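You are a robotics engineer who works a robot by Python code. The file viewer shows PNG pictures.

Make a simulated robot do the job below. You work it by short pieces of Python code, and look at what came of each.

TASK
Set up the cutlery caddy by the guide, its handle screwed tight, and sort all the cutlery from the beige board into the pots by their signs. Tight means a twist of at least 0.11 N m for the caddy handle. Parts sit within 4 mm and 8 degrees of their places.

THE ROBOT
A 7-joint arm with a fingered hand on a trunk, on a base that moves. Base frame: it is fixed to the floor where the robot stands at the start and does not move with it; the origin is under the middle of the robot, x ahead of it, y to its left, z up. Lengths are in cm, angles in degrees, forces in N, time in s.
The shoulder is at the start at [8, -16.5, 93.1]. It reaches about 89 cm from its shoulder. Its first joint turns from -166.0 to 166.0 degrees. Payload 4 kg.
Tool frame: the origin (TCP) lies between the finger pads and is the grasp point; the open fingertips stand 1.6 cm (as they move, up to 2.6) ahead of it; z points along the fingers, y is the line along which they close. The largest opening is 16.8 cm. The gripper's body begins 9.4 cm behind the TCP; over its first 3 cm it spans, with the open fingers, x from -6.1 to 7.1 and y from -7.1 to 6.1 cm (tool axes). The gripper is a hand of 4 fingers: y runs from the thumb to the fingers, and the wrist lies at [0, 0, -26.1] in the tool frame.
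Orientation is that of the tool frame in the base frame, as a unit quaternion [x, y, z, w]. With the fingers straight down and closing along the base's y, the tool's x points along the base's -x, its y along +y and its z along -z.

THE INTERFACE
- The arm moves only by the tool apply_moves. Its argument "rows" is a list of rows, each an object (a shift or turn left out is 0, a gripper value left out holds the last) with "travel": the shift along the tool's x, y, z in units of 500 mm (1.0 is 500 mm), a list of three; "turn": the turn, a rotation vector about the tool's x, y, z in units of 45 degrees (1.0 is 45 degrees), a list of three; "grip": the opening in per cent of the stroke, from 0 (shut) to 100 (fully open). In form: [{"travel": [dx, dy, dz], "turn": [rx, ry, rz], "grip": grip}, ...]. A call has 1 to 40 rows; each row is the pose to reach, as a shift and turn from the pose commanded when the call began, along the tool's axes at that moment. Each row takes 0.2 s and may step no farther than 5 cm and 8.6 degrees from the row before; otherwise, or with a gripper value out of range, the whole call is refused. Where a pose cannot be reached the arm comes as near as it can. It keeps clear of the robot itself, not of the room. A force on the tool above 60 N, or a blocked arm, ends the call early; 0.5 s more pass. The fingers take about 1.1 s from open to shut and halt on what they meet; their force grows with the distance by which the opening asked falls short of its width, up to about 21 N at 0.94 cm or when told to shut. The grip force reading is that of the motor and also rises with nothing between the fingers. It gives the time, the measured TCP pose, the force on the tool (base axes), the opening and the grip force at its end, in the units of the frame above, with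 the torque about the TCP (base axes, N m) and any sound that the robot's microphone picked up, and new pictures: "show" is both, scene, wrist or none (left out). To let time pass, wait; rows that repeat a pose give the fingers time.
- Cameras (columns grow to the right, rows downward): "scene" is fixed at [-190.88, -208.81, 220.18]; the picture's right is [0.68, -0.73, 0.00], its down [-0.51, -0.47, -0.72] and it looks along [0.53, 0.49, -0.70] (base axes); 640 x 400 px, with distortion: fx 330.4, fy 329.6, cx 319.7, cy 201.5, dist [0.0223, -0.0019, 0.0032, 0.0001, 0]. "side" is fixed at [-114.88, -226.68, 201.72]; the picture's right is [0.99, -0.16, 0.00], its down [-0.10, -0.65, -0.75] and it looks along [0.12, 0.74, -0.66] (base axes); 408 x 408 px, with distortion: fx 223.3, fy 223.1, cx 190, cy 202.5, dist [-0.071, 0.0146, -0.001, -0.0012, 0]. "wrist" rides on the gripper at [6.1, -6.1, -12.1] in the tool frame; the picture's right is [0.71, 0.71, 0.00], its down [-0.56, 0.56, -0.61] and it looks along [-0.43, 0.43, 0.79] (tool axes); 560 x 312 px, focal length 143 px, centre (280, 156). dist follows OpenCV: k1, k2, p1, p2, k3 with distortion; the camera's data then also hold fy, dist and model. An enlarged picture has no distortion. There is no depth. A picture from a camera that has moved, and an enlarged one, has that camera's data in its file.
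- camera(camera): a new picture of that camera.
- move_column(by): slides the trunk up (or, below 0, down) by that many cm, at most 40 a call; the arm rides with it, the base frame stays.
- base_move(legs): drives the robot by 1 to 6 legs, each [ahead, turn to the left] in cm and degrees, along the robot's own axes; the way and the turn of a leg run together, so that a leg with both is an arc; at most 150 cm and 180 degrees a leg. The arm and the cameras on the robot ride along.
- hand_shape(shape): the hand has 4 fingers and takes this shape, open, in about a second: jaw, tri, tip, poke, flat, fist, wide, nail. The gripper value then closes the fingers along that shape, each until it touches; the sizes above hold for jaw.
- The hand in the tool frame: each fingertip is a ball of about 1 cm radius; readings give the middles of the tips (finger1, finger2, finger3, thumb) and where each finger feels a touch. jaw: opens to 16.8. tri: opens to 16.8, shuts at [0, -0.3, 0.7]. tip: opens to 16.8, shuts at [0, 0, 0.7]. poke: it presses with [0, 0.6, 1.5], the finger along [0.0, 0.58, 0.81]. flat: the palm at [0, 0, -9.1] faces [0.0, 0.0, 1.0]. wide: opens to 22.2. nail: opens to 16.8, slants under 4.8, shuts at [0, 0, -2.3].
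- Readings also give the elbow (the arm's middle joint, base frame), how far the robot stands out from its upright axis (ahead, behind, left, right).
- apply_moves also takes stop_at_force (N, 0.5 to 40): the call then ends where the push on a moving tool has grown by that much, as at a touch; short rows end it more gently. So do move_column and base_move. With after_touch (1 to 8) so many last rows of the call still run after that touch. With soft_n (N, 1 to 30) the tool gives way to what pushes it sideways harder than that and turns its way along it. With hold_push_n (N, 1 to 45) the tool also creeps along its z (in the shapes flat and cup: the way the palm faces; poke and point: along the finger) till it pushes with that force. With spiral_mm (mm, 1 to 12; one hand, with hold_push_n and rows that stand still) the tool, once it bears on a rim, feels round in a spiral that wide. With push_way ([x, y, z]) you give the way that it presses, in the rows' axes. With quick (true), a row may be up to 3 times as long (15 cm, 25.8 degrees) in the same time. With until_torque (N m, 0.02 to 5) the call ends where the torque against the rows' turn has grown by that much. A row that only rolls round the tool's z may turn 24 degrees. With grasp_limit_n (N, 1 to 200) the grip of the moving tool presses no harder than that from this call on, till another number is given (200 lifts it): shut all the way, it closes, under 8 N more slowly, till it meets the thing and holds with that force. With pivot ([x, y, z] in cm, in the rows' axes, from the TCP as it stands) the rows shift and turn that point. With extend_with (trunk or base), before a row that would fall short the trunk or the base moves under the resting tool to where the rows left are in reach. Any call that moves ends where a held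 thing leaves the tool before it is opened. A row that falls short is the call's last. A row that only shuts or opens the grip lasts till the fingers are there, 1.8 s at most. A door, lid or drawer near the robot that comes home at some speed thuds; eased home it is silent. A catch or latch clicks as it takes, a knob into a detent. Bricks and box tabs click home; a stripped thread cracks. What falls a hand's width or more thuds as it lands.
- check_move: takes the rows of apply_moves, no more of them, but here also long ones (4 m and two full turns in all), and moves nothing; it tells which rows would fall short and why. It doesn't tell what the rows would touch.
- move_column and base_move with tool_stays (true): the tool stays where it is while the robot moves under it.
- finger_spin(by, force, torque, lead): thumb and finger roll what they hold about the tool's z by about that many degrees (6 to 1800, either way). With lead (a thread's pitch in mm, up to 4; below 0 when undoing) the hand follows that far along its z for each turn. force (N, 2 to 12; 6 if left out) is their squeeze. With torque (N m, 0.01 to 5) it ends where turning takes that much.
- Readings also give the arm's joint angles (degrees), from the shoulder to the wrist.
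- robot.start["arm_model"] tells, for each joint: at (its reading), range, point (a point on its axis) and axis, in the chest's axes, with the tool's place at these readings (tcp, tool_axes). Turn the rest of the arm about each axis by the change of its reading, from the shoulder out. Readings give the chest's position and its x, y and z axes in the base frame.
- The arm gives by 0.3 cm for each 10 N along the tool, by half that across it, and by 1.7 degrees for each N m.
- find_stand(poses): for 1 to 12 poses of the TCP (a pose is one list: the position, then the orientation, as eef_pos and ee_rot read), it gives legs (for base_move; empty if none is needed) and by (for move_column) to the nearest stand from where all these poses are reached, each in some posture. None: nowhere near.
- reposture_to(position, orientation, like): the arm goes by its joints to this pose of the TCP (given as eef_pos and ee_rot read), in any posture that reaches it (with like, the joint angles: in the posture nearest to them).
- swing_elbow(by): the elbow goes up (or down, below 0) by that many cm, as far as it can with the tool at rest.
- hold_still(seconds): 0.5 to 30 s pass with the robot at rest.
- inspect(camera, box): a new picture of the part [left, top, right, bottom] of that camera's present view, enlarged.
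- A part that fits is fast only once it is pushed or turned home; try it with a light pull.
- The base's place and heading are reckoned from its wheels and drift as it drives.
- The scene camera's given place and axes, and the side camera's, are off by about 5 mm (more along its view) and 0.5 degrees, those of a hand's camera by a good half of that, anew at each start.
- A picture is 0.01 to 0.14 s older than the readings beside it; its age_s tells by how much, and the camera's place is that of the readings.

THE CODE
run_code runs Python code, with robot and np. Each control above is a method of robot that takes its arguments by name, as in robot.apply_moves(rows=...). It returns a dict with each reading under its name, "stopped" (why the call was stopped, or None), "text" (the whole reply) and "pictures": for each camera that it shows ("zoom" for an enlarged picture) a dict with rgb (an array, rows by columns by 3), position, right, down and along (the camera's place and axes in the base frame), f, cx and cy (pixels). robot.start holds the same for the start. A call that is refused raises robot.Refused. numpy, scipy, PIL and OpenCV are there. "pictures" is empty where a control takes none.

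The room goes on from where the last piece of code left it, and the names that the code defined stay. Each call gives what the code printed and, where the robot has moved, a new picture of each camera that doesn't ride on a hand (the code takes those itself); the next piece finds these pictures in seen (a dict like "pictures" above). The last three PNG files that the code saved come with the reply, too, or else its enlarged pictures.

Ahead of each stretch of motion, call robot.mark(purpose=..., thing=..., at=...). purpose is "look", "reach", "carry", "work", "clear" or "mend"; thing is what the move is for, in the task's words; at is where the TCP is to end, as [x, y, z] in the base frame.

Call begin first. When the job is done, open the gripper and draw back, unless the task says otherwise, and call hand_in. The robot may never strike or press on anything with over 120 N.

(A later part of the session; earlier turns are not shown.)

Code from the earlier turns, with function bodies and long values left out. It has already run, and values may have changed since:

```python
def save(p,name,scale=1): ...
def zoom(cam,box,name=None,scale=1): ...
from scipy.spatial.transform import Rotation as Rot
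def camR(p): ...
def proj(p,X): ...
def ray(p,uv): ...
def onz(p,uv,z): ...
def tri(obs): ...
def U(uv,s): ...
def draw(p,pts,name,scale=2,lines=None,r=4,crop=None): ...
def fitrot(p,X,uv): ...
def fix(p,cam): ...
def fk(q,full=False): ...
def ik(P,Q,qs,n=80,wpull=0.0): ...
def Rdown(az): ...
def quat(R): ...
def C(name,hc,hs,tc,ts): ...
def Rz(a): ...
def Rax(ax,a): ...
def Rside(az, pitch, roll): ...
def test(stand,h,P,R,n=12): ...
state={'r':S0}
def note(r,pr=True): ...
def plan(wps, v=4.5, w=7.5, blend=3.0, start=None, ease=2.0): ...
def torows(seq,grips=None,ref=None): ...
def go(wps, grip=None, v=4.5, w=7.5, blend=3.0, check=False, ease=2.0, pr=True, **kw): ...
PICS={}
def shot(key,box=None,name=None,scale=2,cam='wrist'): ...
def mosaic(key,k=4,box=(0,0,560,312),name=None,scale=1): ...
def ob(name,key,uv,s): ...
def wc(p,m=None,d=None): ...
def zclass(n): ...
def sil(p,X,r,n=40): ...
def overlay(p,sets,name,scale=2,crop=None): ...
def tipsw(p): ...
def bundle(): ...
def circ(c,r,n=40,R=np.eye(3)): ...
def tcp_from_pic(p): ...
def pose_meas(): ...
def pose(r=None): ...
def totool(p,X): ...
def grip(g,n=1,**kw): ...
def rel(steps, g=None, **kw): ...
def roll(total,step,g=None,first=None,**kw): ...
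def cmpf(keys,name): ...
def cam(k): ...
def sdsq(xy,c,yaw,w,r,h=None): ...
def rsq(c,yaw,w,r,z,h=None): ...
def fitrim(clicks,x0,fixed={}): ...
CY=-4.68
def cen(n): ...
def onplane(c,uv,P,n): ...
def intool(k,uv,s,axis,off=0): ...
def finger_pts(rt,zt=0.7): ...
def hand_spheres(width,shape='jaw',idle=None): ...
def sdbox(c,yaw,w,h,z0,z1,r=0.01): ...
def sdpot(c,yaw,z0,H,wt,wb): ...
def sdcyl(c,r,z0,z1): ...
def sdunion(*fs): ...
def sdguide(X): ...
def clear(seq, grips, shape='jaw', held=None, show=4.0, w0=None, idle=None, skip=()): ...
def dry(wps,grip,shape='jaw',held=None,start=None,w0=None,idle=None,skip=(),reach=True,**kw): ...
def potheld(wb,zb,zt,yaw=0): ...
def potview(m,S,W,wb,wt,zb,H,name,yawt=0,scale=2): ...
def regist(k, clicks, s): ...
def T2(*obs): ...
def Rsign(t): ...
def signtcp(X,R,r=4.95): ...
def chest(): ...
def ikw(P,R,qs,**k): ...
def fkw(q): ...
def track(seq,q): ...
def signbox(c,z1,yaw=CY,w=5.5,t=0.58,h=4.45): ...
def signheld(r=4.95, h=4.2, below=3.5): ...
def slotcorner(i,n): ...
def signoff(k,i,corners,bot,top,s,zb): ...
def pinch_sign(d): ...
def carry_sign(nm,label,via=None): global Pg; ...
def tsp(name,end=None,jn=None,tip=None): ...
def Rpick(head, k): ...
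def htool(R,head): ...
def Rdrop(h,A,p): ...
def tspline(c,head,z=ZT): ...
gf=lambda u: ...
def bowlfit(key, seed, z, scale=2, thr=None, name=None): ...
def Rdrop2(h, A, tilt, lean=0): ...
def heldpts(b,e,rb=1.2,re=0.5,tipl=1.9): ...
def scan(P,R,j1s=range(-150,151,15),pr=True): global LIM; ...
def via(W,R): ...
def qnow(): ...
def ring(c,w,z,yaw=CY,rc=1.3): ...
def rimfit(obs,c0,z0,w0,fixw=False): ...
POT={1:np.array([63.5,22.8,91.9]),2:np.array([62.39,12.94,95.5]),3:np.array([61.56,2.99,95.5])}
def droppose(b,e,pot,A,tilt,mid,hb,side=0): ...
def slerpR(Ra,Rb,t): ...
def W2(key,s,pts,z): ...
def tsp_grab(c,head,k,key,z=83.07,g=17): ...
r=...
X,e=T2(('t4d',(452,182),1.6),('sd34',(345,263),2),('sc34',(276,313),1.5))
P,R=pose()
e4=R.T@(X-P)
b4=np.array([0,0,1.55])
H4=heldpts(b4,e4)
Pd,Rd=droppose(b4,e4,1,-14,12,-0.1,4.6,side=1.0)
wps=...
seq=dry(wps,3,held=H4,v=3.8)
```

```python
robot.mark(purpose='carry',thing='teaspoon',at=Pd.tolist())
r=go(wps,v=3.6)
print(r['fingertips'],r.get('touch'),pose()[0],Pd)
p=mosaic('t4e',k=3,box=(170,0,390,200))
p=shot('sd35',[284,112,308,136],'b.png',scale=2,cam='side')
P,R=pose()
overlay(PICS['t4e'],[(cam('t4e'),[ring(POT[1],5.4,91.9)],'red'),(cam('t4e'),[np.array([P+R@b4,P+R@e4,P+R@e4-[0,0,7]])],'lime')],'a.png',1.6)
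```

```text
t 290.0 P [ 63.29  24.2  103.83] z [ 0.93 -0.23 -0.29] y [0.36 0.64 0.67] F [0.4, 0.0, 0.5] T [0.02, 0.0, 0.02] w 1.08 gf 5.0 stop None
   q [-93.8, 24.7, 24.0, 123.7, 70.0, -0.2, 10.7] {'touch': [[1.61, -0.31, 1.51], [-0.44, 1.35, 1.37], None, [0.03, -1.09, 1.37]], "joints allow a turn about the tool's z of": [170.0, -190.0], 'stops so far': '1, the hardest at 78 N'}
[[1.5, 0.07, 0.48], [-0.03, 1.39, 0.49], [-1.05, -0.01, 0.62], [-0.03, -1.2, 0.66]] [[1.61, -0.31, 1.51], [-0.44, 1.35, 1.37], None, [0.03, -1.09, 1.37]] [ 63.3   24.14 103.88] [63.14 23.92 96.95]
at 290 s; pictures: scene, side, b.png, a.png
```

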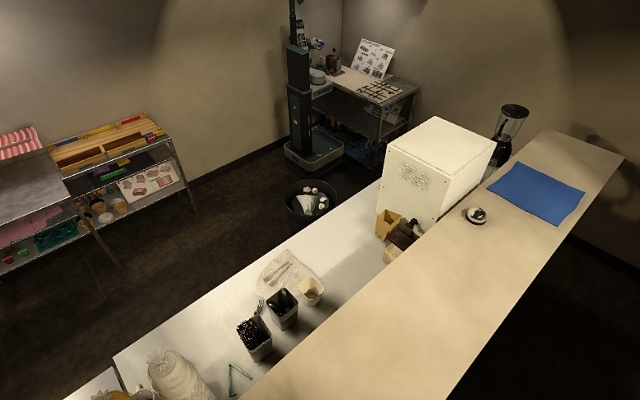

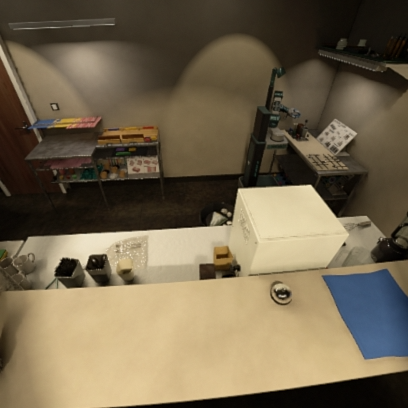

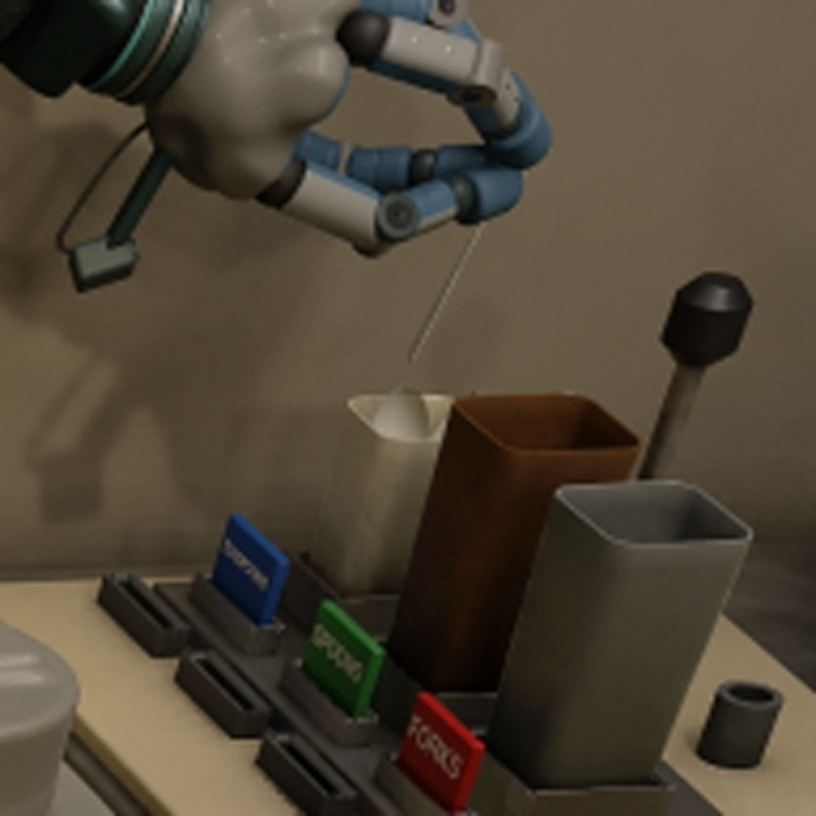

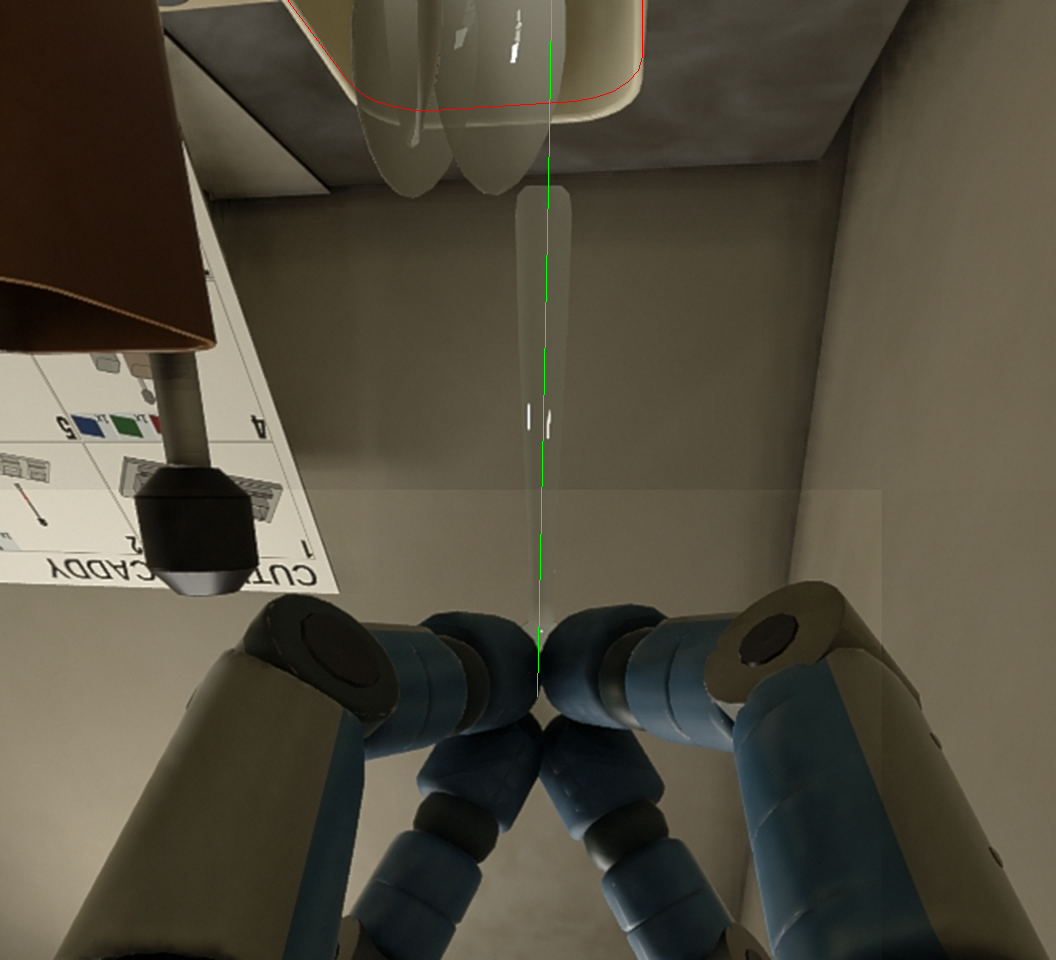

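```python
r=go([(Pd,Rd)],v=1.7)
print(pose()[0],r.get('touch'))
if not r['stopped']:
    robot.mark(purpose='clear',thing='teaspoon',at=Pd.tolist())
    r=grip(18,grasp_limit_n=200)
    p=shot('sd36',[284,112,308,136],'a.png',scale=2,cam='side')
    p=mosaic('t4f',k=3,box=(170,0,390,200),name='b.png',scale=1.4)
p=shot('sc36',[354,76,398,110],'c.png',scale=2.5,cam='scene'); print(p['rgb'].shape)
```

```text
t 291.7 P [62.98 23.89 96.92] z [ 0.93 -0.23 -0.29] y [0.37 0.64 0.67] F [-1.0, 0.2, -0.3] T [0.0, 0.01, 0.01] w 1.08 gf 5.4 stop None
   q [-94.2, 25.1, 37.0, 125.0, 70.7, -4.9, 24.1] {'touch': [[1.53, -0.33, 1.54], [-0.41, 1.31, 1.36], None, [-0.02, -1.05, 1.32]], "joints allow a turn about the tool's z of": [160.0, -200.0], 'stops so far': '1, the hardest at 78 N'}
[63.   23.91 96.98] [[1.53, -0.33, 1.54], [-0.41, 1.31, 1.36], None, [-0.02, -1.05, 1.32]]
t 293.1 P [62.97 23.89 96.94] z [ 0.93 -0.23 -0.29] y [0.37 0.64 0.67] F [-0.1, 0.7, 0.1] T [-0.01, 0.02, 0.0] w 3.13 gf 0.0 stop None
   q [-94.2, 25.1, 36.9, 125.0, 70.6, -4.9, 24.0] {'mean force': [-0.11, 0.03, -0.24], 'touch': [None, None, [-2.85, 0.22, 1.64], None], "joints allow a turn about the tool's z of": [160.0, -200.0], 'stops so far': '1, the hardest at 78 N'}
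(397, 640, 3)
at 294 s; pictures: scene, side, a.png, b.png, c.png
```

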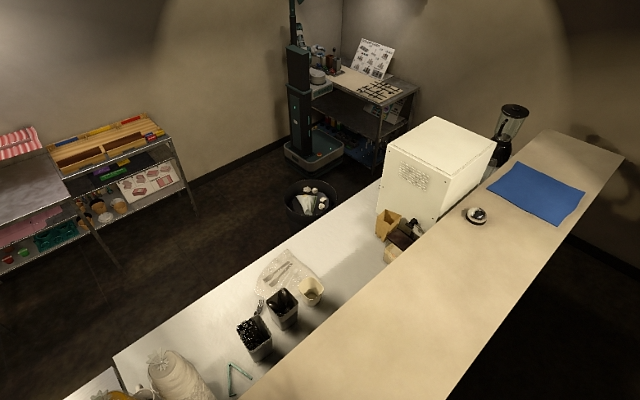

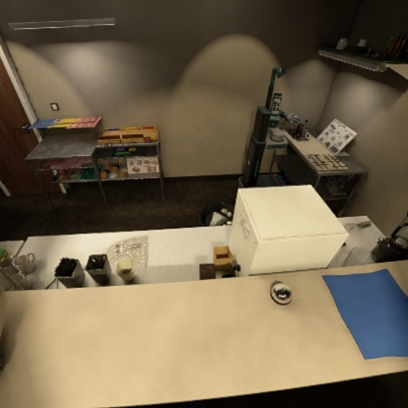

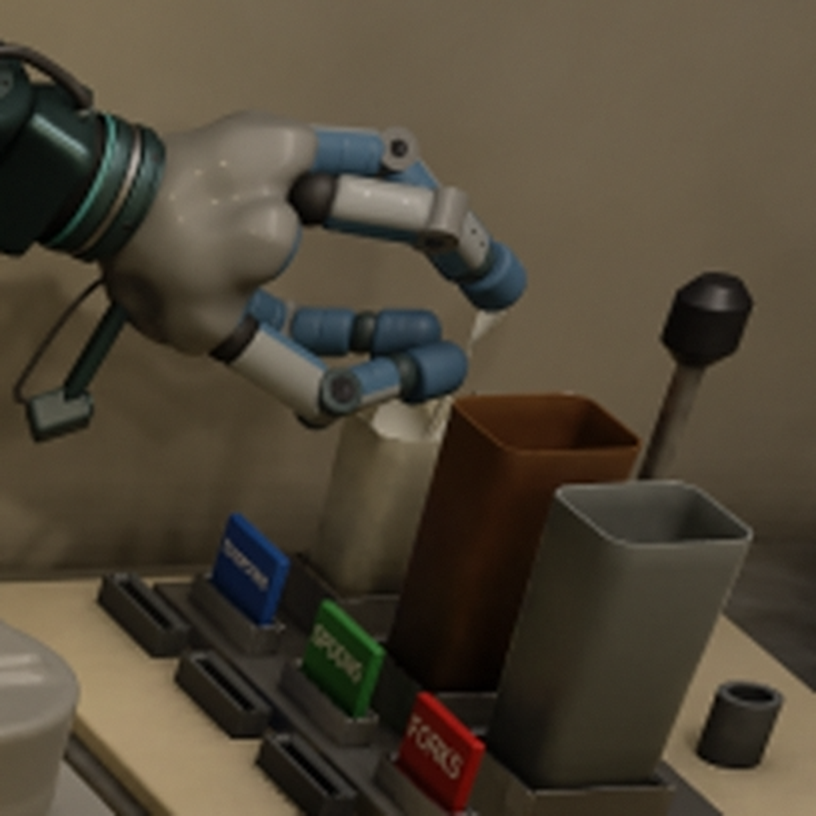

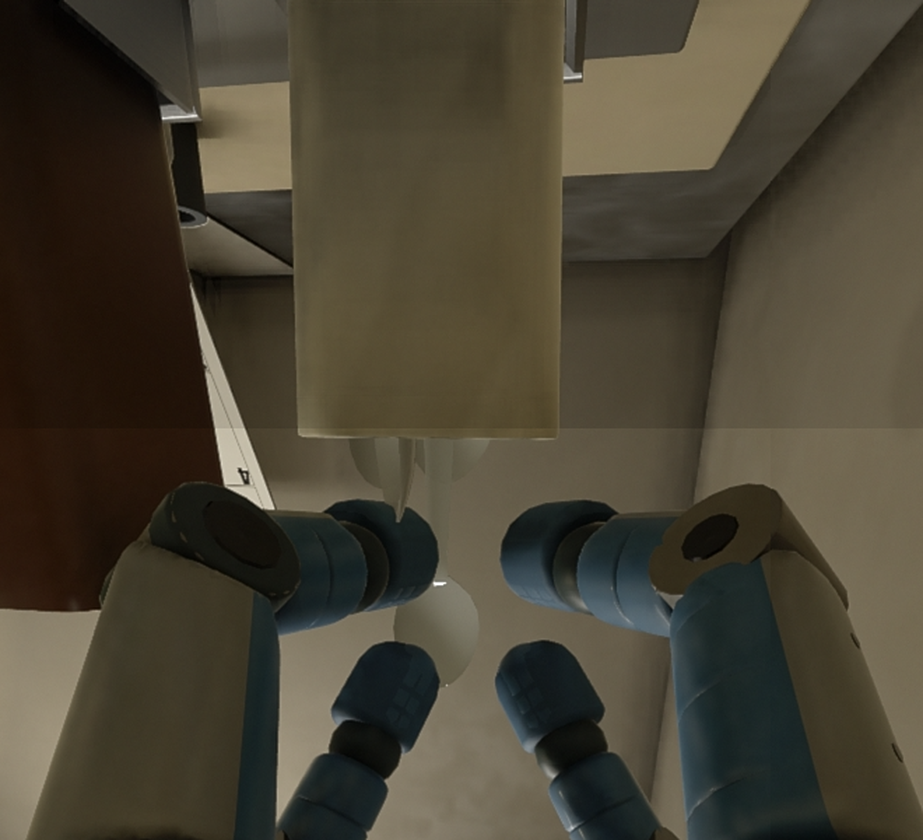

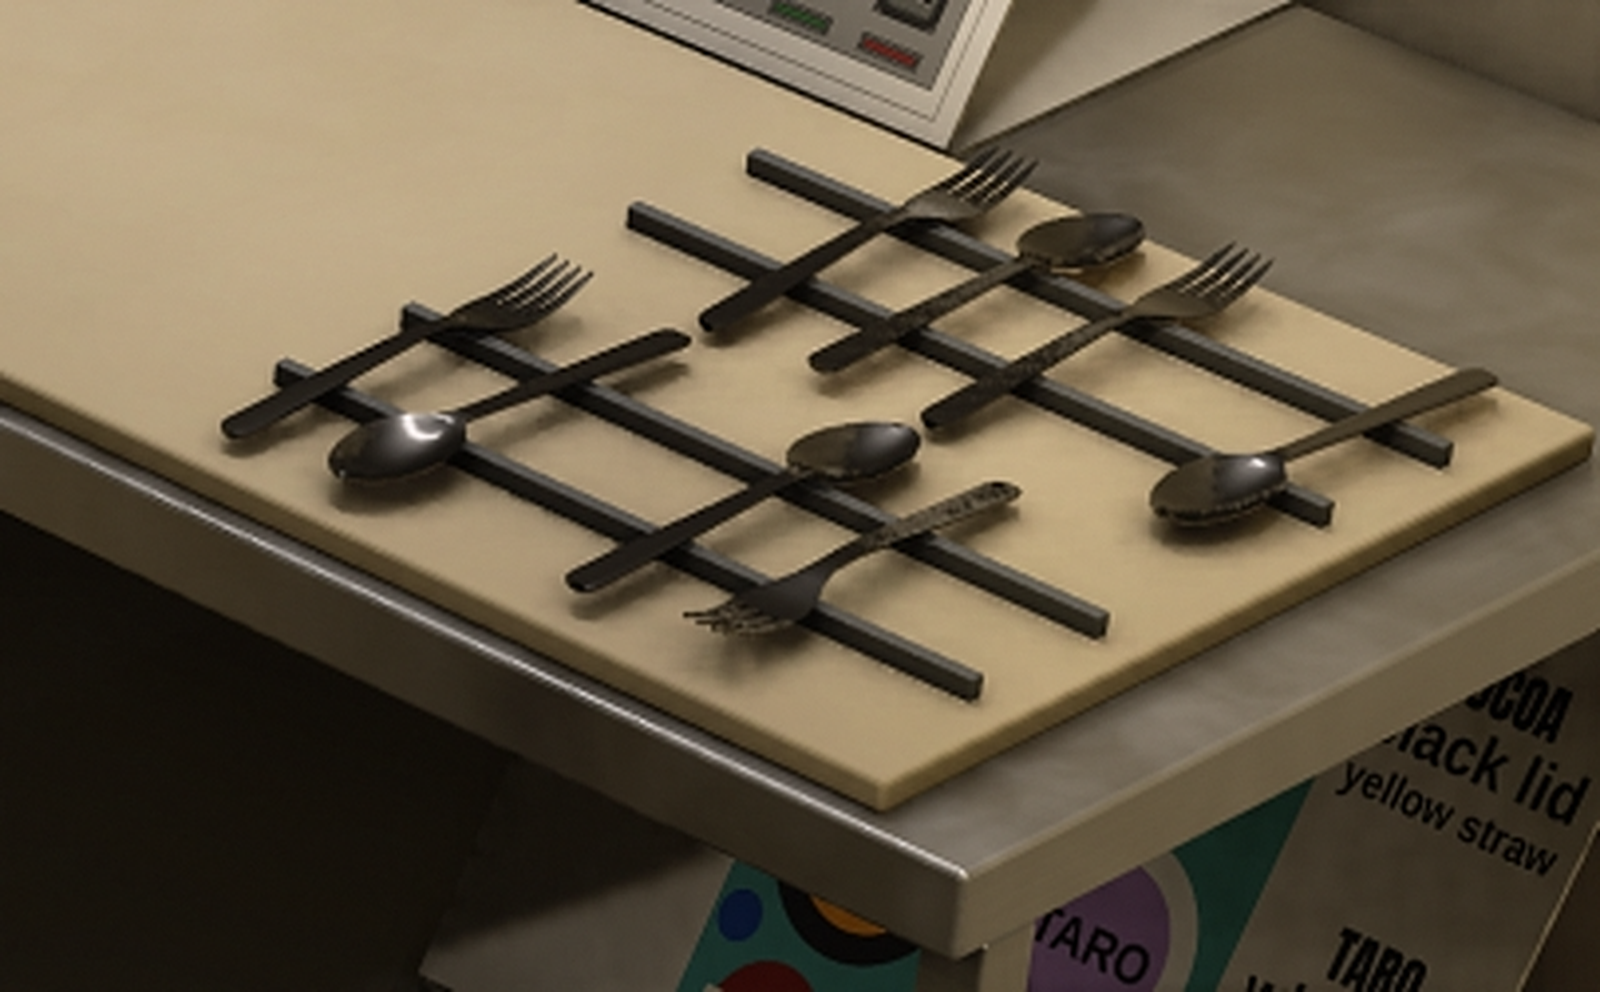

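```python
p=mosaic('t4g',k=6,box=(230,90,330,180),name='a.png',scale=2)
p=shot('sd37',[294,118,304,128],'b.png',scale=2.4,cam='side')
p=shot('sc37',[322,48,338,62],'c.png',scale=1.8,cam='scene')
P,R=pose(); print(P); print('touch world',P+R@np.array([-2.85,0.22,1.64]),'rel',Rz(CY).T@(P+R@np.array([-2.85,0.22,1.64])-POT[1]))
print('end was',Rz(CY).T@(P+R@e4-POT[1]),'bowl',Rz(CY).T@(P+R@b4-POT[1])); print(state['r']['fingertips'])
```

```text
[62.99 23.91 97.01]
touch world [64.68 21.6  98.63] rel [ 1.28 -1.1   6.73]
end was [-1.04  1.12 -4.39] bowl [0.86 0.83 4.66]
[[2.53, 0.05, 0.69], [0.05, 2.46, 0.6], [-2.78, 0.02, 0.72], [0.05, -2.53, 0.65]]
at 294 s; pictures: a.png, b.png, c.png
```

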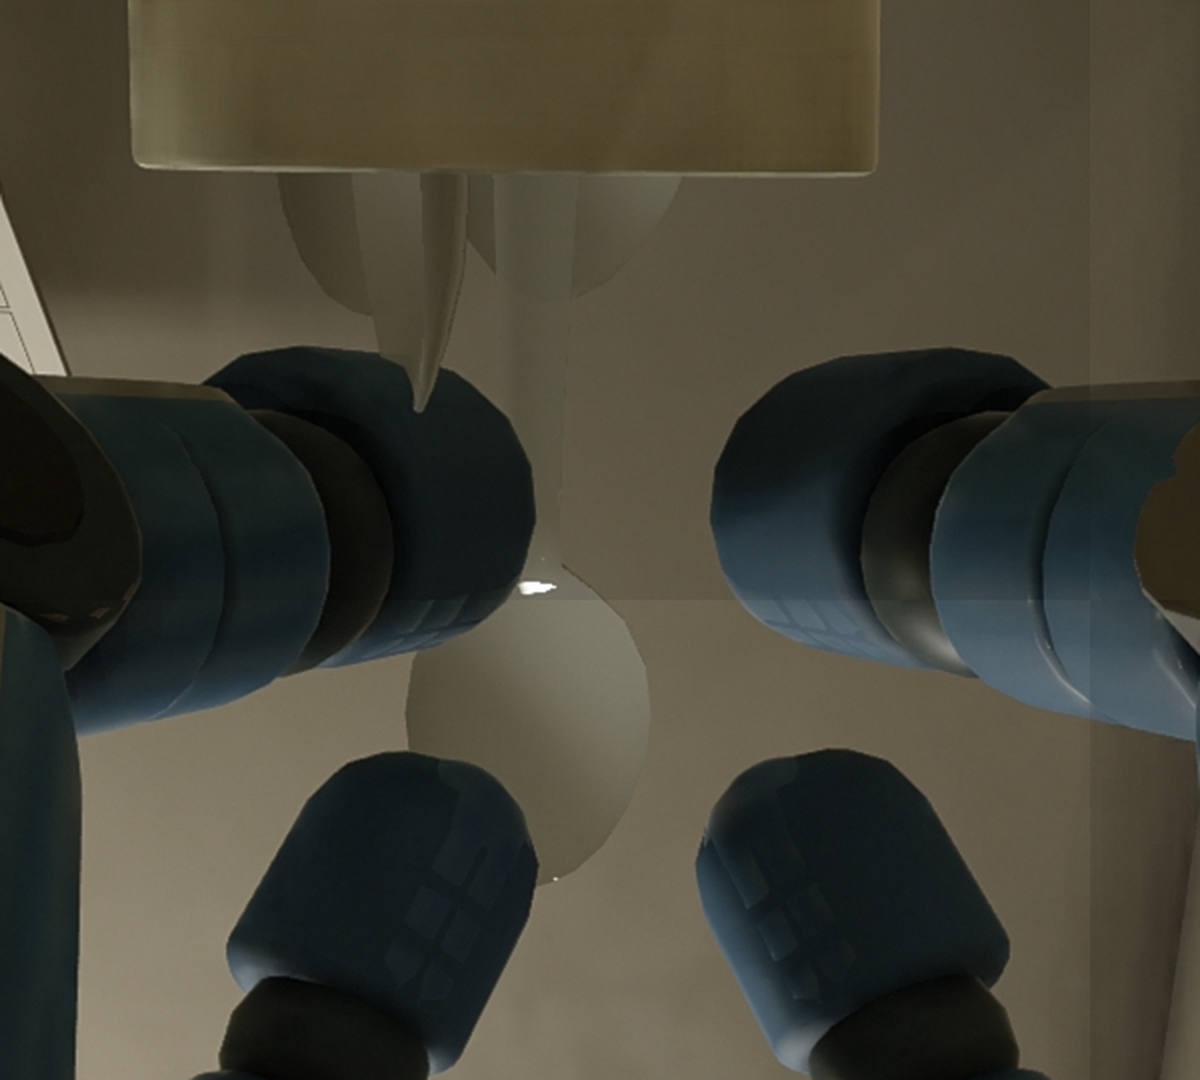

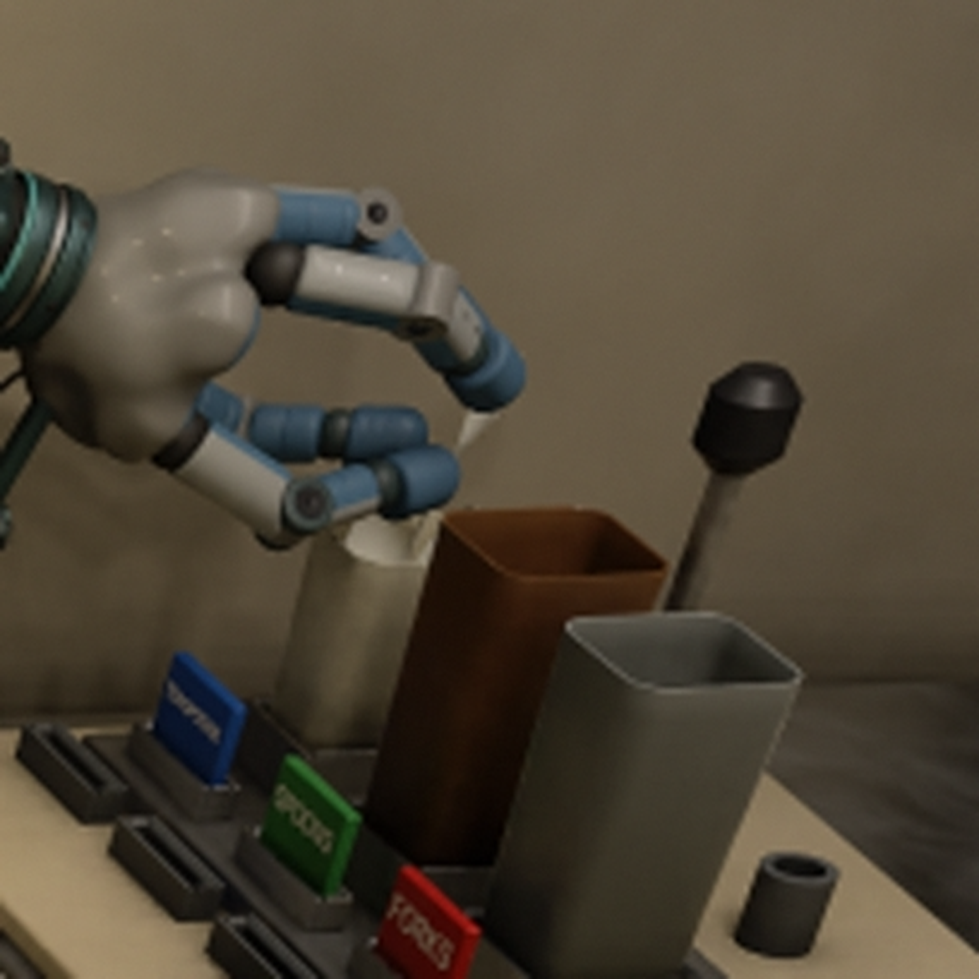

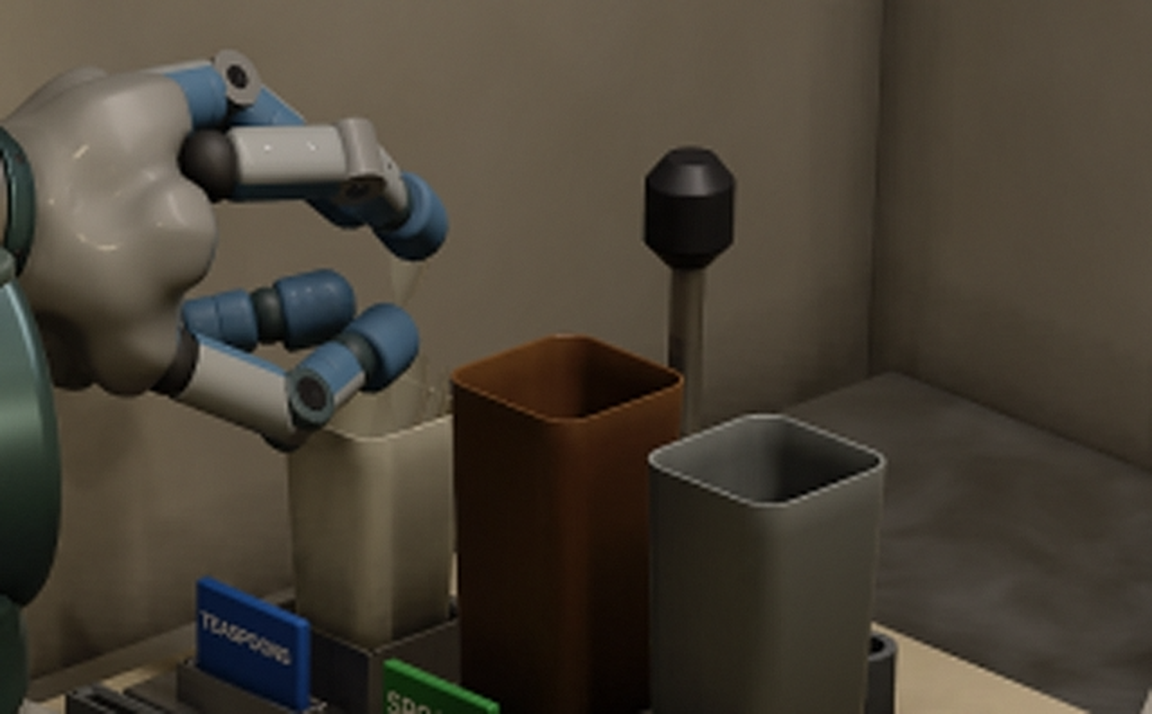

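```python
def ontool(key,s,uv,zt):
    o,d=ray(cam(key),U(uv,s)); a,Ra=tcp_from_pic(PICS[key]); o=(o-a)@Ra; d=d@Ra; return o+d*(zt-o[2])/d[2]
def uvz(x,k=2):
    h=np.array([1,-1,0])/2**.5; l=np.array([1,1,0])/2**.5; return np.round([x@h,x@l,x[2]],2)
for zt in(1.4,1.8,2.2):
    n=ontool('t4g',2,(540,560),zt); t=ontool('t4g',2,(552,882),zt); l=ontool('t4g',2,(406,715),zt); rr=ontool('t4g',2,(650,715),zt); s=ontool('t4g',2,(537,178),zt+0.4)
    print(zt,'neck',uvz(n),'tip',uvz(t),'len',np.linalg.norm(n-t).round(2),'wid',np.linalg.norm(l-rr).round(2),'centre',uvz((n+t)/2),'shaft',uvz(s))
print('before: neck',uvz(ontool('t4d',1.6,(443,622),1.4)),'touch',uvz(np.array([-2.85,0.22,1.64])))
X,e=T2(('t4g',(540,560),2),('sd37',(460,446),2.4),('sc37',(402,303),1.8)); print('neck tri',uvz(R.T@(X-P)),e,Rz(CY).T@(X-POT[1]))
```

```text
1.4 neck [ 1.19 -0.73  1.4 ] tip [-2.54 -0.67  1.4 ] len 3.73 wid 2.3 centre [-0.68 -0.7   1.4 ] shaft [ 4.4  -0.71  1.8 ]
1.8 neck [ 0.96 -0.75  1.8 ] tip [-2.89 -0.69  1.8 ] len 3.85 wid 2.37 centre [-0.96 -0.72  1.8 ] shaft [ 4.27 -0.73  2.2 ]
2.2 neck [ 0.73 -0.76  2.2 ] tip [-3.23 -0.7   2.2 ] len 3.96 wid 2.44 centre [-1.25 -0.73  2.2 ] shaft [ 4.14 -0.74  2.6 ]
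before: neck [2.01 0.04 1.4 ] touch [-2.17 -1.86  1.64]
neck tri [ 1.12 -0.86  1.96] [0.28 0.07 0.22] [ 0.8  -0.04  3.48]
at 294 s; pictures: none, as the robot has not moved
```

```python
P,R=pose(); piv=P+R@np.array([-2.85,0.22,1.64]); lat=Rz(-14)[:,1]
def pitched(a,shift):
    Q=Rot.from_rotvec(lat*np.radians(a)).as_matrix(); return (piv+Q@(P-piv)+shift,Q@R)
fw=Rz(-14)[:,0]
wps=[pitched(10,-0.3*fw+0.2*lat),pitched(20,-0.6*fw+0.4*lat+[0,0,-0.3]),pitched(32,-0.7*fw+0.5*lat+[0,0,-0.7])]
print(wps[-1][1][:,2])
seq=dry(wps,18,v=1.5,w=4,blend=0.5)
robot.mark(purpose='mend',thing='teaspoon',at=wps[-1][0].tolist())
r=go(wps,grip=22,v=1.5,w=4,blend=0.5)
print(r['fingertips'],r.get('touch'))
p=mosaic('t4h',k=4,box=(200,20,360,190),name='a.png',scale=1.5)
p=shot('sd38',[294,118,304,128],'b.png',scale=2.4,cam='side')
```

```text
[ 0.64 -0.16 -0.75]
clear: {'inCream': (0.1, 'th', 0.1), 'cream': (1.8, 'th', 0.1)}
10 rows; every row is in reach
t 295.9 P [61.96 24.69 97.67] z [ 0.64 -0.16 -0.75] y [0.69 0.56 0.46] F [-0.4, 0.9, -0.3] T [0.01, 0.0, 0.0] w 3.7 gf 0.1 stop None
   q [-86.5, 28.8, 12.7, 117.5, 42.3, 24.4, -4.5] {"joints allow a turn about the tool's z of": [180.0, -170.0], 'stops so far': '1, the hardest at 78 N'}
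[[2.82, -0.01, 0.66], [-0.01, 2.84, 0.54], [-2.78, 0.02, 0.72], [0.1, -2.81, 0.67]] None
at 296 s; pictures: scene, side, a.png, b.png
```

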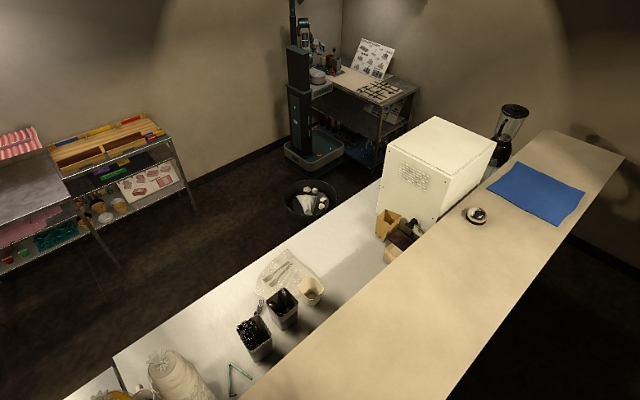

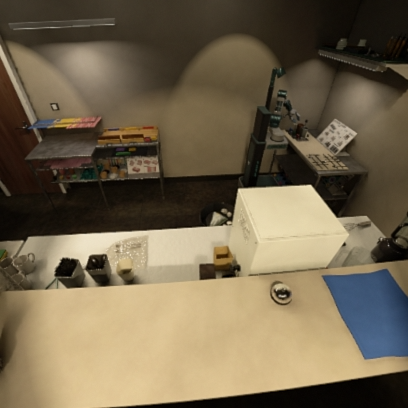

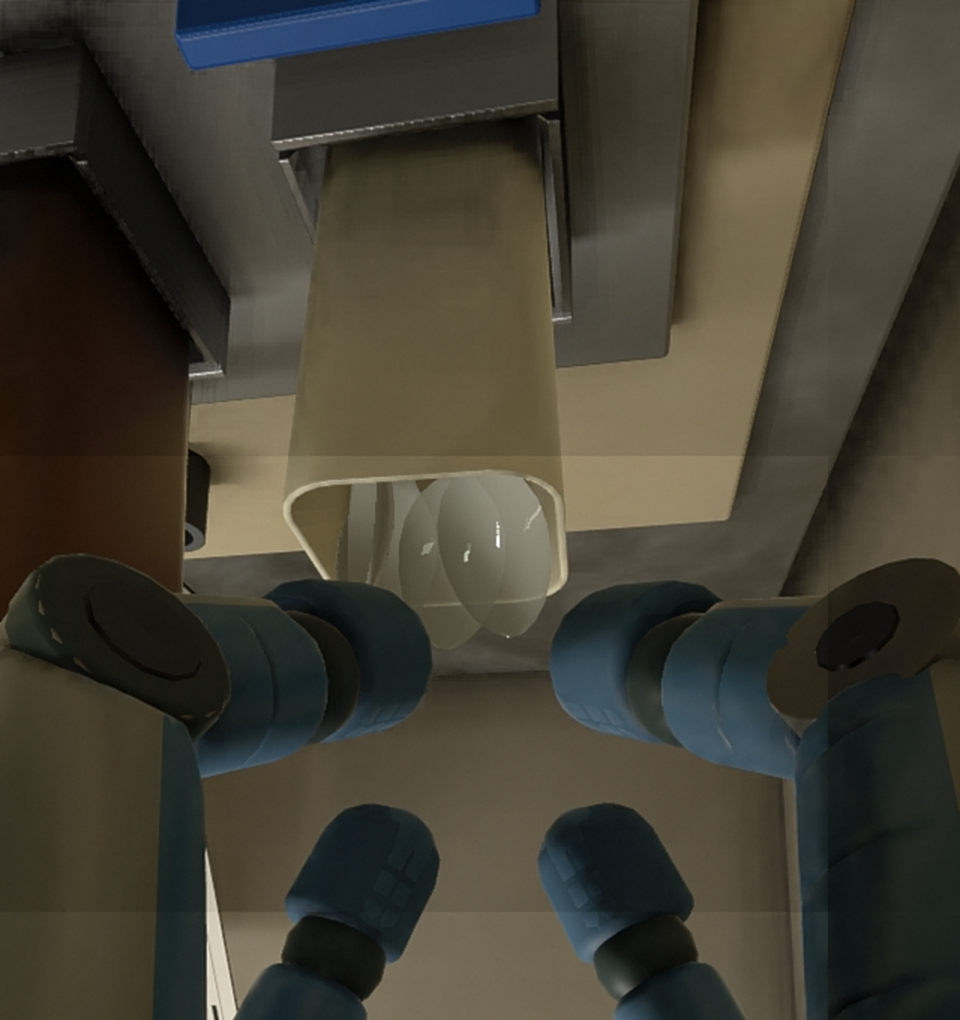

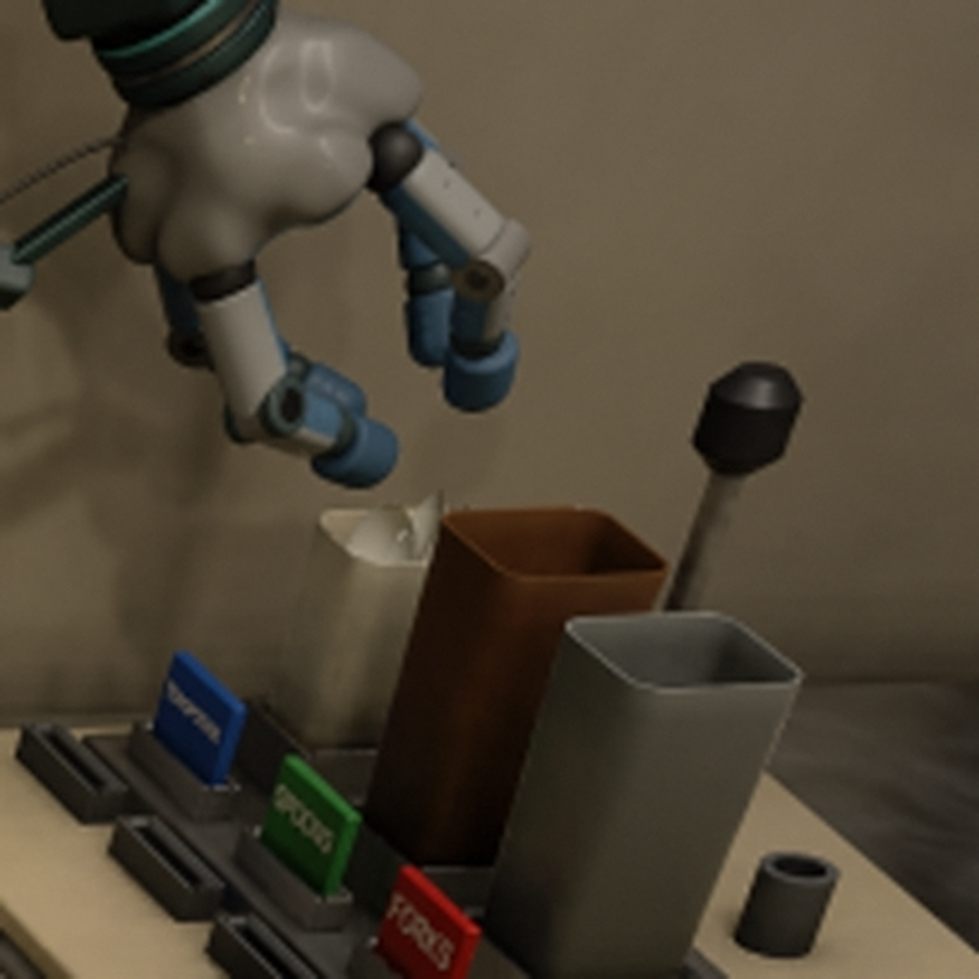

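```python
obs={'s1 end':[('m4',(593,243),1),('sd33',(279,400),2),('sc36',(690,340),2.5),('t4a',(189,252),1.3)],
's1 neck':[('sc36',(460,418),2.5),('t1g',(128,553),1),('t1c',(111,565),1),('sd33',(22,398),2)],
's2 tip':[('m4',(482,468),1),('sd33',(414,522),2),('sc36',(918,433),2.5)],
's2 neck':[('m4',(256,333),1),('sd33',(280,514),2),('sc36',(790,472),2.5)],
's2 end':[('sd33',(14,533),2),('sc36',(569,582),2.5)],
'f2 end':[('m4',(445,536),1),('sd33',(469,585),2),('sc36',(1020,490),2.5)],
'f3 end':[('m4',(661,289),1),('sd33',(307,396),2),('sc36',(703,322),2.5)],
's3 end':[('m4',(589,402),1),('sd33',(373,451),2),('sc36',(812,363),2.5)],
's3 neck':[('Qw',(437,226),1),('sd33',(630,433),2),('sc36',(1025,260),2.5)],
's3 tip':[('Qw',(470,319),1),('sd33',(762,438),2),('sc36',(1143,222),2.5)],
'f4 end':[('m4',(540,493),1),('sd33',(436,517),2),('sc36',(924,420),2.5)],
'f4 tips':[('Qw',(374,304),1),('sc36',(1253,252),2.5)],
's4 tip':[('m4',(442,635),1),('sd33',(576,637),2),('sc36',(1152,505),2.5)],
's4 neck':[('m4',(578,710),1),('sd33',(722,634),2),('sc36',(1283,462),2.5)],
's4 end':[('Qw',(200,261),1),('sc36',(1496,378),2.5)],
'f1 tips':[('m4',(660,88),1),('sc36',(574,264),2.5),('sd33',(219,322),2),('t1g',(368,670),1)],
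'f1 end':[('t1g',(115,455),1),('sc36',(225,430),2.5)],
'railA0':[('m4',(962,240),1),('sd33',(323,303),2),('sc36',(635,206),2.5)],
'railB0':[('m4',(1107,412),1),('sd33',(466,296),2),('sc36',(755,153),2.5)],
'railA1':[('m4',(557,722),1),('sd33',(738,680),2),('sc36',(1326,504),2.5)],
'railB1':[('m4',(688,784),1),('sc36',(1445,446),2.5),('Qw',(93,150),1)],
'railD1':[('m4',(233,569),1),('sd33',(455,694),2),('sc36',(1102,617),2.5)],
'railD0':[('t1g',(375,602),1),('sd33',(65,315),2),('sc36',(410,307),2.5)],
'railC0':[('t1g',(281,523),1),('sc36',(283,364),2.5)],
'railC1':[('sd33',(297,701),2),('sc36',(976,679),2.5)]}
PT3={}
for k,o in obs.items():
    X,e=T2(*o); PT3[k]=X; print(k,X,e)
```

```text
s1 end [ 58.99 -43.32  81.68] [0.19 0.1  0.25 0.17]
s1 neck [ 48.92 -41.87  81.97] [0.19 0.1  0.08 0.09]
s2 tip [ 58.34 -52.83  81.81] [0.22 0.09 0.19]
s2 neck [ 53.05 -51.96  82.2 ] [0.03 0.13 0.11]
s2 end [ 43.   -50.81  81.74] [0.08 0.08]
f2 end [ 57.82 -57.12  81.56] [0.21 0.02 0.19]
f3 end [ 60.5  -43.08  81.64] [0.01 0.1  0.1 ]
s3 end [ 60.12 -47.68  81.86] [0.02 0.14 0.13]
s3 neck [ 70.28 -48.74  82.21] [0.02 0.12 0.12]
s3 tip [ 75.85 -49.36  81.74] [0.12 0.1  0.22]
f4 end [ 59.74 -52.36  81.65] [0.06 0.11 0.11]
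f4 tips [ 75.27 -54.05  82.56] [0.03 0.03]
s4 tip [ 58.87 -61.59  82.11] [0.02 0.2  0.19]
s4 neck [ 64.06 -62.72  82.13] [0.15 0.01 0.16]
s4 end [ 74.5  -63.94  81.69] [0.12 0.12]
f1 tips [ 59.44 -38.46  82.48] [0.05 0.11 0.09 0.05]
f1 end [ 44.16 -36.37  81.62] [0.02 0.02]
railA0 [ 65.83 -36.27  81.59] [0.09 0.11 0.13]
railB0 [ 71.78 -36.78  81.59] [0.13 0.11 0.13]
railA1 [ 63.44 -64.9   81.66] [0.03 0.12 0.15]
railB1 [ 69.42 -65.37  81.67] [0.1  0.11 0.15]
railD1 [ 52.45 -64.07  81.69] [0.03 0.06 0.09]
railD0 [ 55.17 -35.14  81.31] [0.25 0.03 0.22]
railC0 [ 49.1  -34.63  81.26] [0.28 0.28]
railC1 [ 45.93 -63.98  82.06] [0.05 0.05]
at 296 s; pictures: none, as the robot has not moved
```

```python
print('s3 bowl width',np.linalg.norm(np.diff(W2('Qw',1,[(421,254),(487,276)],82.05),axis=0)), 'f4 head',np.linalg.norm(np.diff(W2('Qw',1,[(341,246),(386,252)],81.9),axis=0)))
hd=np.array([1,-1,0])/2**.5
bS=np.array([0,0,1.4]); eS=bS+hd*13.0+[0,0,0.4]
HS=heldpts(bS,eS,rb=1.65,re=0.6,tipl=2.7)
for A in(-5,20,35,50,65,85):
    Pd,Rd=droppose(bS,eS,2,A,11,0.0,5.2,side=0.6)
    print(A,np.round(Pd,1),end=' '); clear([(Pd,Rd,0)],[32],w0=2.4,show=3.5)
for pot,A in((2,35),(2,50),(2,65),(3,50),(3,70)):
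    Pd,Rd=droppose(bS,eS,pot,A,11,0.0,5.2,side=0.6); print(pot,A); scan(Pd,Rd,range(30,131,20))
```

```text
s3 bowl width 3.446677037015838 f4 head 2.410327452227385
-5 [ 62.3  13.5 101. ] clear: {'brown': (1.3, 'th', 0), 'handle': (2.4, 'f3', 0), 'grey': (3.0, 'th', 0)}
20 [ 62.1  13.5 101. ] clear: {'grey': (0.8, 'th', 0), 'brown': (1.4, 'th', 0), 'handle': (2.0, 'f3', 0)}
35 [ 61.9  13.4 101. ] clear: {'grey': (0.5, 'th', 0), 'brown': (1.4, 'th', 0), 'handle': (1.7, 'f3', 0)}
50 [ 61.9  13.2 101. ] clear: {'grey': (0.5, 'th', 0), 'brown': (1.4, 'th', 0), 'handle': (1.5, 'f3', 0)}
65 [ 61.8  13.1 101. ] clear: {'grey': (0.5, 'th', 0), 'handle': (1.4, 'th', 0), 'brown': (1.4, 'th', 0)}
85 [ 61.8  12.9 101. ] clear: {'grey': (-0.4, 'cam', 0), 'handle': (0.8, 'th', 0), 'brown': (1.3, 'th', 0)}
2 35
    [  50. -132.   23.  140.   57.  -38.   11.] margin 3.0 J 2
2 50
    [ 50. -99.  13. 145.  -8. -55. -53.] margin 2.0 J 4
    [  70. -113.   21.  132.  -16.  -49.  -59.] margin 15.0 J 4
    [  90. -127.   28.  120.  -23.  -42.  -65.] margin 8.0 J 2
2 65
    [  50.  -72.   24.  139.  -61.  -35. -104.] margin 8.0 J 4
    [ 70. -94.  29. 125. -54. -32. -93.] margin 22.0 J 4
    [  90. -112.   36.  110.  -52.  -25.  -87.] margin 23.0 J 2
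    [ 110. -128.   44.   95.  -53.  -18.  -83.] margin 7.0 J 2
3 50
    [  70.  -84.   20.  147.  -59.  -43. -104.] margin 0.0 J 4
    [  90. -104.   25.  133.  -52.  -38.  -94.] margin 14.0 J 4
    [ 110. -120.   31.  120.  -52.  -30.  -90.] margin 15.0 J 2
    [ 130. -134.   37.  108.  -54.  -23.  -88.] margin 1.0 J 2
3 70
    [  50.  -42.   26.  146.  -76.   -6. -125.] margin 1.0 J 4
    [  70.  -70.   30.  131.  -72.  -11. -113.] margin 12.0 J 5
    [  90.  -92.   37.  114.  -70.   -9. -102.] margin 14.0 J 5
    [ 110. -110.   45.   96.  -70.   -4.  -94.] margin 14.0 J 5
    [ 130. -126.   54.   77.  -72.    2.  -85.] margin 9.0 J 2
at 296 s; pictures: none, as the robot has not moved
```

```python
P,R=pose()
cS2=np.array([55.7,-52.4]); Rp=Rpick(-6.5,2); Pa=np.r_[cS2,88.0]
sols=scan(Pa,Rp,range(30,91,15))
def jpath(qa,qb,n=30):
    out=[]
    for t in np.linspace(0,1,n):
        p_,r_,_=fkw(qa+t*(qb-qa)); out.append((p_,r_,t))
    return out
for via_ in([59.5,20,105],[58,14,105.5],[57,8,104]):
    Rv=slerpR(R,Rp,0.3); Pv=np.array(via_,float)
    seq=plan([(P+[-0.8,-0.3,3],R),(Pv,Rv)],v=3.5); qv=track(seq,qnow())[-1,:7]; clear(seq,[28]*len(seq))
    for qb,_ in sols[1:3]:
        s=jpath(qv,qb); print(via_,np.round(qv),np.round(qb)); clear(s,[28]*len(s),show=6); print('   ',[np.round(x[0]).tolist() for x in s[::5]])
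```

```text
[ 30.  22.  26. 102.  -0.  52. -95.] margin 45.0 J 4
    [ 45.   1.  25. 104.  -0.  51. -89.] margin 43.0 J 4
    [ 60. -20.  26. 102.  -0.  52. -82.] margin 45.0 J 4
    [ 75. -41.  30.  96.  -0.  54. -77.] margin 51.0 J 4
    [ 90. -59.  37.  84.  -0.  59. -73.] margin 56.0 J 6
clear: {'inCream': (2.0, 'th', 0.3), 'cream': (3.7, 'th', 0.3)}
[59.5, 20, 105] [-81.  32.  -4. 113.  38.  48. -22.] [ 45.   1.  25. 104.  -0.  51. -89.]
clear: {'handle': (-1.2, 'f1', np.float64(0.2)), 'brown': (3.8, 'f1', np.float64(0.2)), 'grey': (4.3, 'th', np.float64(0.2)), 'board': (5.4, 'f2', np.float64(1.0))}
    [[59.0, 20.0, 105.0], [68.0, 10.0, 102.0], [73.0, -3.0, 99.0], [75.0, -17.0, 96.0], [71.0, -32.0, 93.0], [64.0, -44.0, 90.0]]
[59.5, 20, 105] [-81.  32.  -4. 113.  38.  48. -22.] [ 60. -20.  26. 102.  -0.  52. -82.]
clear: {'handle': (-1.9, 'f1', np.float64(0.2)), 'brown': (4.1, 'f1', np.float64(0.2)), 'grey': (4.7, 'th', np.float64(0.2)), 'board': (5.4, 'f2', np.float64(1.0))}
    [[59.0, 20.0, 105.0], [69.0, 10.0, 102.0], [74.0, -3.0, 99.0], [76.0, -17.0, 96.0], [72.0, -32.0, 93.0], [65.0, -45.0, 90.0]]
clear: {'inCream': (2.0, 'th', 0.3), 'cream': (3.6, 'th', 0.3)}
[58, 14, 105.5] [-79.  37. -15. 123.  34.  48. -26.] [ 45.   1.  25. 104.  -0.  51. -89.]
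clear: {'handle': (1.6, 'f2', np.float64(0.1)), 'grey': (3.9, 'f1', np.float64(0.3)), 'brown': (4.9, 'f1', np.float64(0.2)), 'board': (5.4, 'f2', np.float64(1.0))}
    [[58.0, 14.0, 105.0], [66.0, 5.0, 103.0], [71.0, -6.0, 100.0], [72.0, -19.0, 97.0], [70.0, -32.0, 94.0], [63.0, -44.0, 91.0]]
[58, 14, 105.5] [-79.  37. -15. 123.  34.  48. -26.] [ 60. -20.  26. 102.  -0.  52. -82.]
clear: {'handle': (1.4, 'f2', np.float64(0.1)), 'grey': (4.3, 'f1', np.float64(0.2)), 'brown': (4.9, 'f1', np.float64(0.2)), 'board': (5.4, 'f2', np.float64(1.0))}
    [[58.0, 14.0, 105.0], [66.0, 6.0, 103.0], [72.0, -6.0, 100.0], [74.0, -19.0, 97.0], [71.0, -33.0, 94.0], [64.0, -45.0, 91.0]]
clear: {'inCream': (2.1, 'th', 0.4), 'brown': (3.7, 'th', 1.4), 'cream': (3.8, 'th', 0.4)}
[57, 8, 104] [-73.  43. -26. 134.  26.  45. -30.] [ 45.   1.  25. 104.  -0.  51. -89.]
clear: {'grey': (3.2, 'f1', np.float64(0.2)), 'handle': (5.3, 'f2', np.float64(0.1)), 'board': (5.4, 'f2', np.float64(1.0)), 'brown': (5.5, 'f1', np.float64(0.1))}
    [[57.0, 8.0, 104.0], [64.0, 0.0, 102.0], [68.0, -10.0, 100.0], [70.0, -21.0, 97.0], [68.0, -33.0, 94.0], [62.0, -45.0, 91.0]]
[57, 8, 104] [-73.  43. -26. 134.  26.  45. -30.] [ 60. -20.  26. 102.  -0.  52. -82.]
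clear: {'grey': (3.4, 'f1', np.float64(0.2)), 'handle': (5.0, 'f2', np.float64(0.1)), 'board': (5.4, 'f2', np.float64(1.0)), 'brown': (5.5, 'f1', np.float64(0.1))}
    [[57.0, 8.0, 104.0], [64.0, 0.0, 102.0], [70.0, -10.0, 100.0], [71.0, -22.0, 97.0], [69.0, -34.0, 94.0], [63.0, -45.0, 91.0]]
at 296 s; pictures: none, as the robot has not moved
```

```python
Pa=np.r_[cS2,89.0]
wps=[(P+[-0.8,-0.3,3.5],R),(np.array([58,14,105.]),slerpR(R,Rp,0.35)),(np.array([59,-8,103.]),slerpR(R,Rp,0.7))]
seq=dry(wps,28,v=4.0); qv=track(seq,qnow())[-1,:7]; qb=scan(Pa,Rp,[60])[0][0]; s=jpath(qv,qb); print(np.round(qv)); best=clear(s,[28]*len(s),show=8)
robot.mark(purpose='reach',thing='spoon',at=[float(cS2[0]),float(cS2[1]),84.0])
r=go(wps,grip=28,v=4.0)
if not r['stopped']:
    r=note(robot.reposture_to(position=Pa.tolist(),orientation=list(map(float,quat(Rp))),like=[float(x) for x in qb]))
    p=mosaic('s2a',k=4,box=(140,0,420,210),name='a.png',scale=1.3)
    p=shot('sd39',[304,152,332,180],'b.png',scale=2,cam='side'); print(pose()[0],r['fingertips'])
```

```text
clear: {'inCream': (2.2, 'th', 0.3), 'cream': (3.9, 'th', 0.3)}
12 rows; every row is in reach
    [ 60. -20.  25. 102.  -0.  53. -82.] margin 45.0 J 4
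[-38.  52. -25. 130.  -3.  63. -52.]
clear: {'board': (6.4, 'f2', np.float64(1.0)), 'grey': (7.4, 'f1', np.float64(0.0))}
t 298.6 P [ 58.82  -8.12 102.84] z [ 0.21 -0.04 -0.98] y [0.79 0.6  0.15] F [0.1, -0.5, -0.1] T [0.0, 0.04, -0.02] w 4.67 gf 0.1 stop None
   q [-37.4, 51.3, -25.8, 130.7, -3.5, 62.8, -51.1] {"joints allow a turn about the tool's z of": [220.0, -130.0], 'stops so far': '1, the hardest at 78 N'}
t 301.9 P [ 55.74 -52.39  89.07] z [-0. -0. -1.] y [ 0.78  0.62 -0.  ] F [-0.9, -0.2, 0.6] T [-0.01, -0.02, 0.02] w 4.67 gf 0.0 stop None
   q [58.3, -18.1, 24.3, 102.6, 0.2, 53.0, -83.0] {'stops so far': '1, the hardest at 78 N'}
[ 55.61 -52.45  89.11] [[3.27, 0.0, 0.71], [-0.03, 3.29, 0.71], [-3.3, -0.03, 0.74], [0.08, -3.3, 0.74]]
at 302 s; pictures: scene, side, a.png, b.png
```

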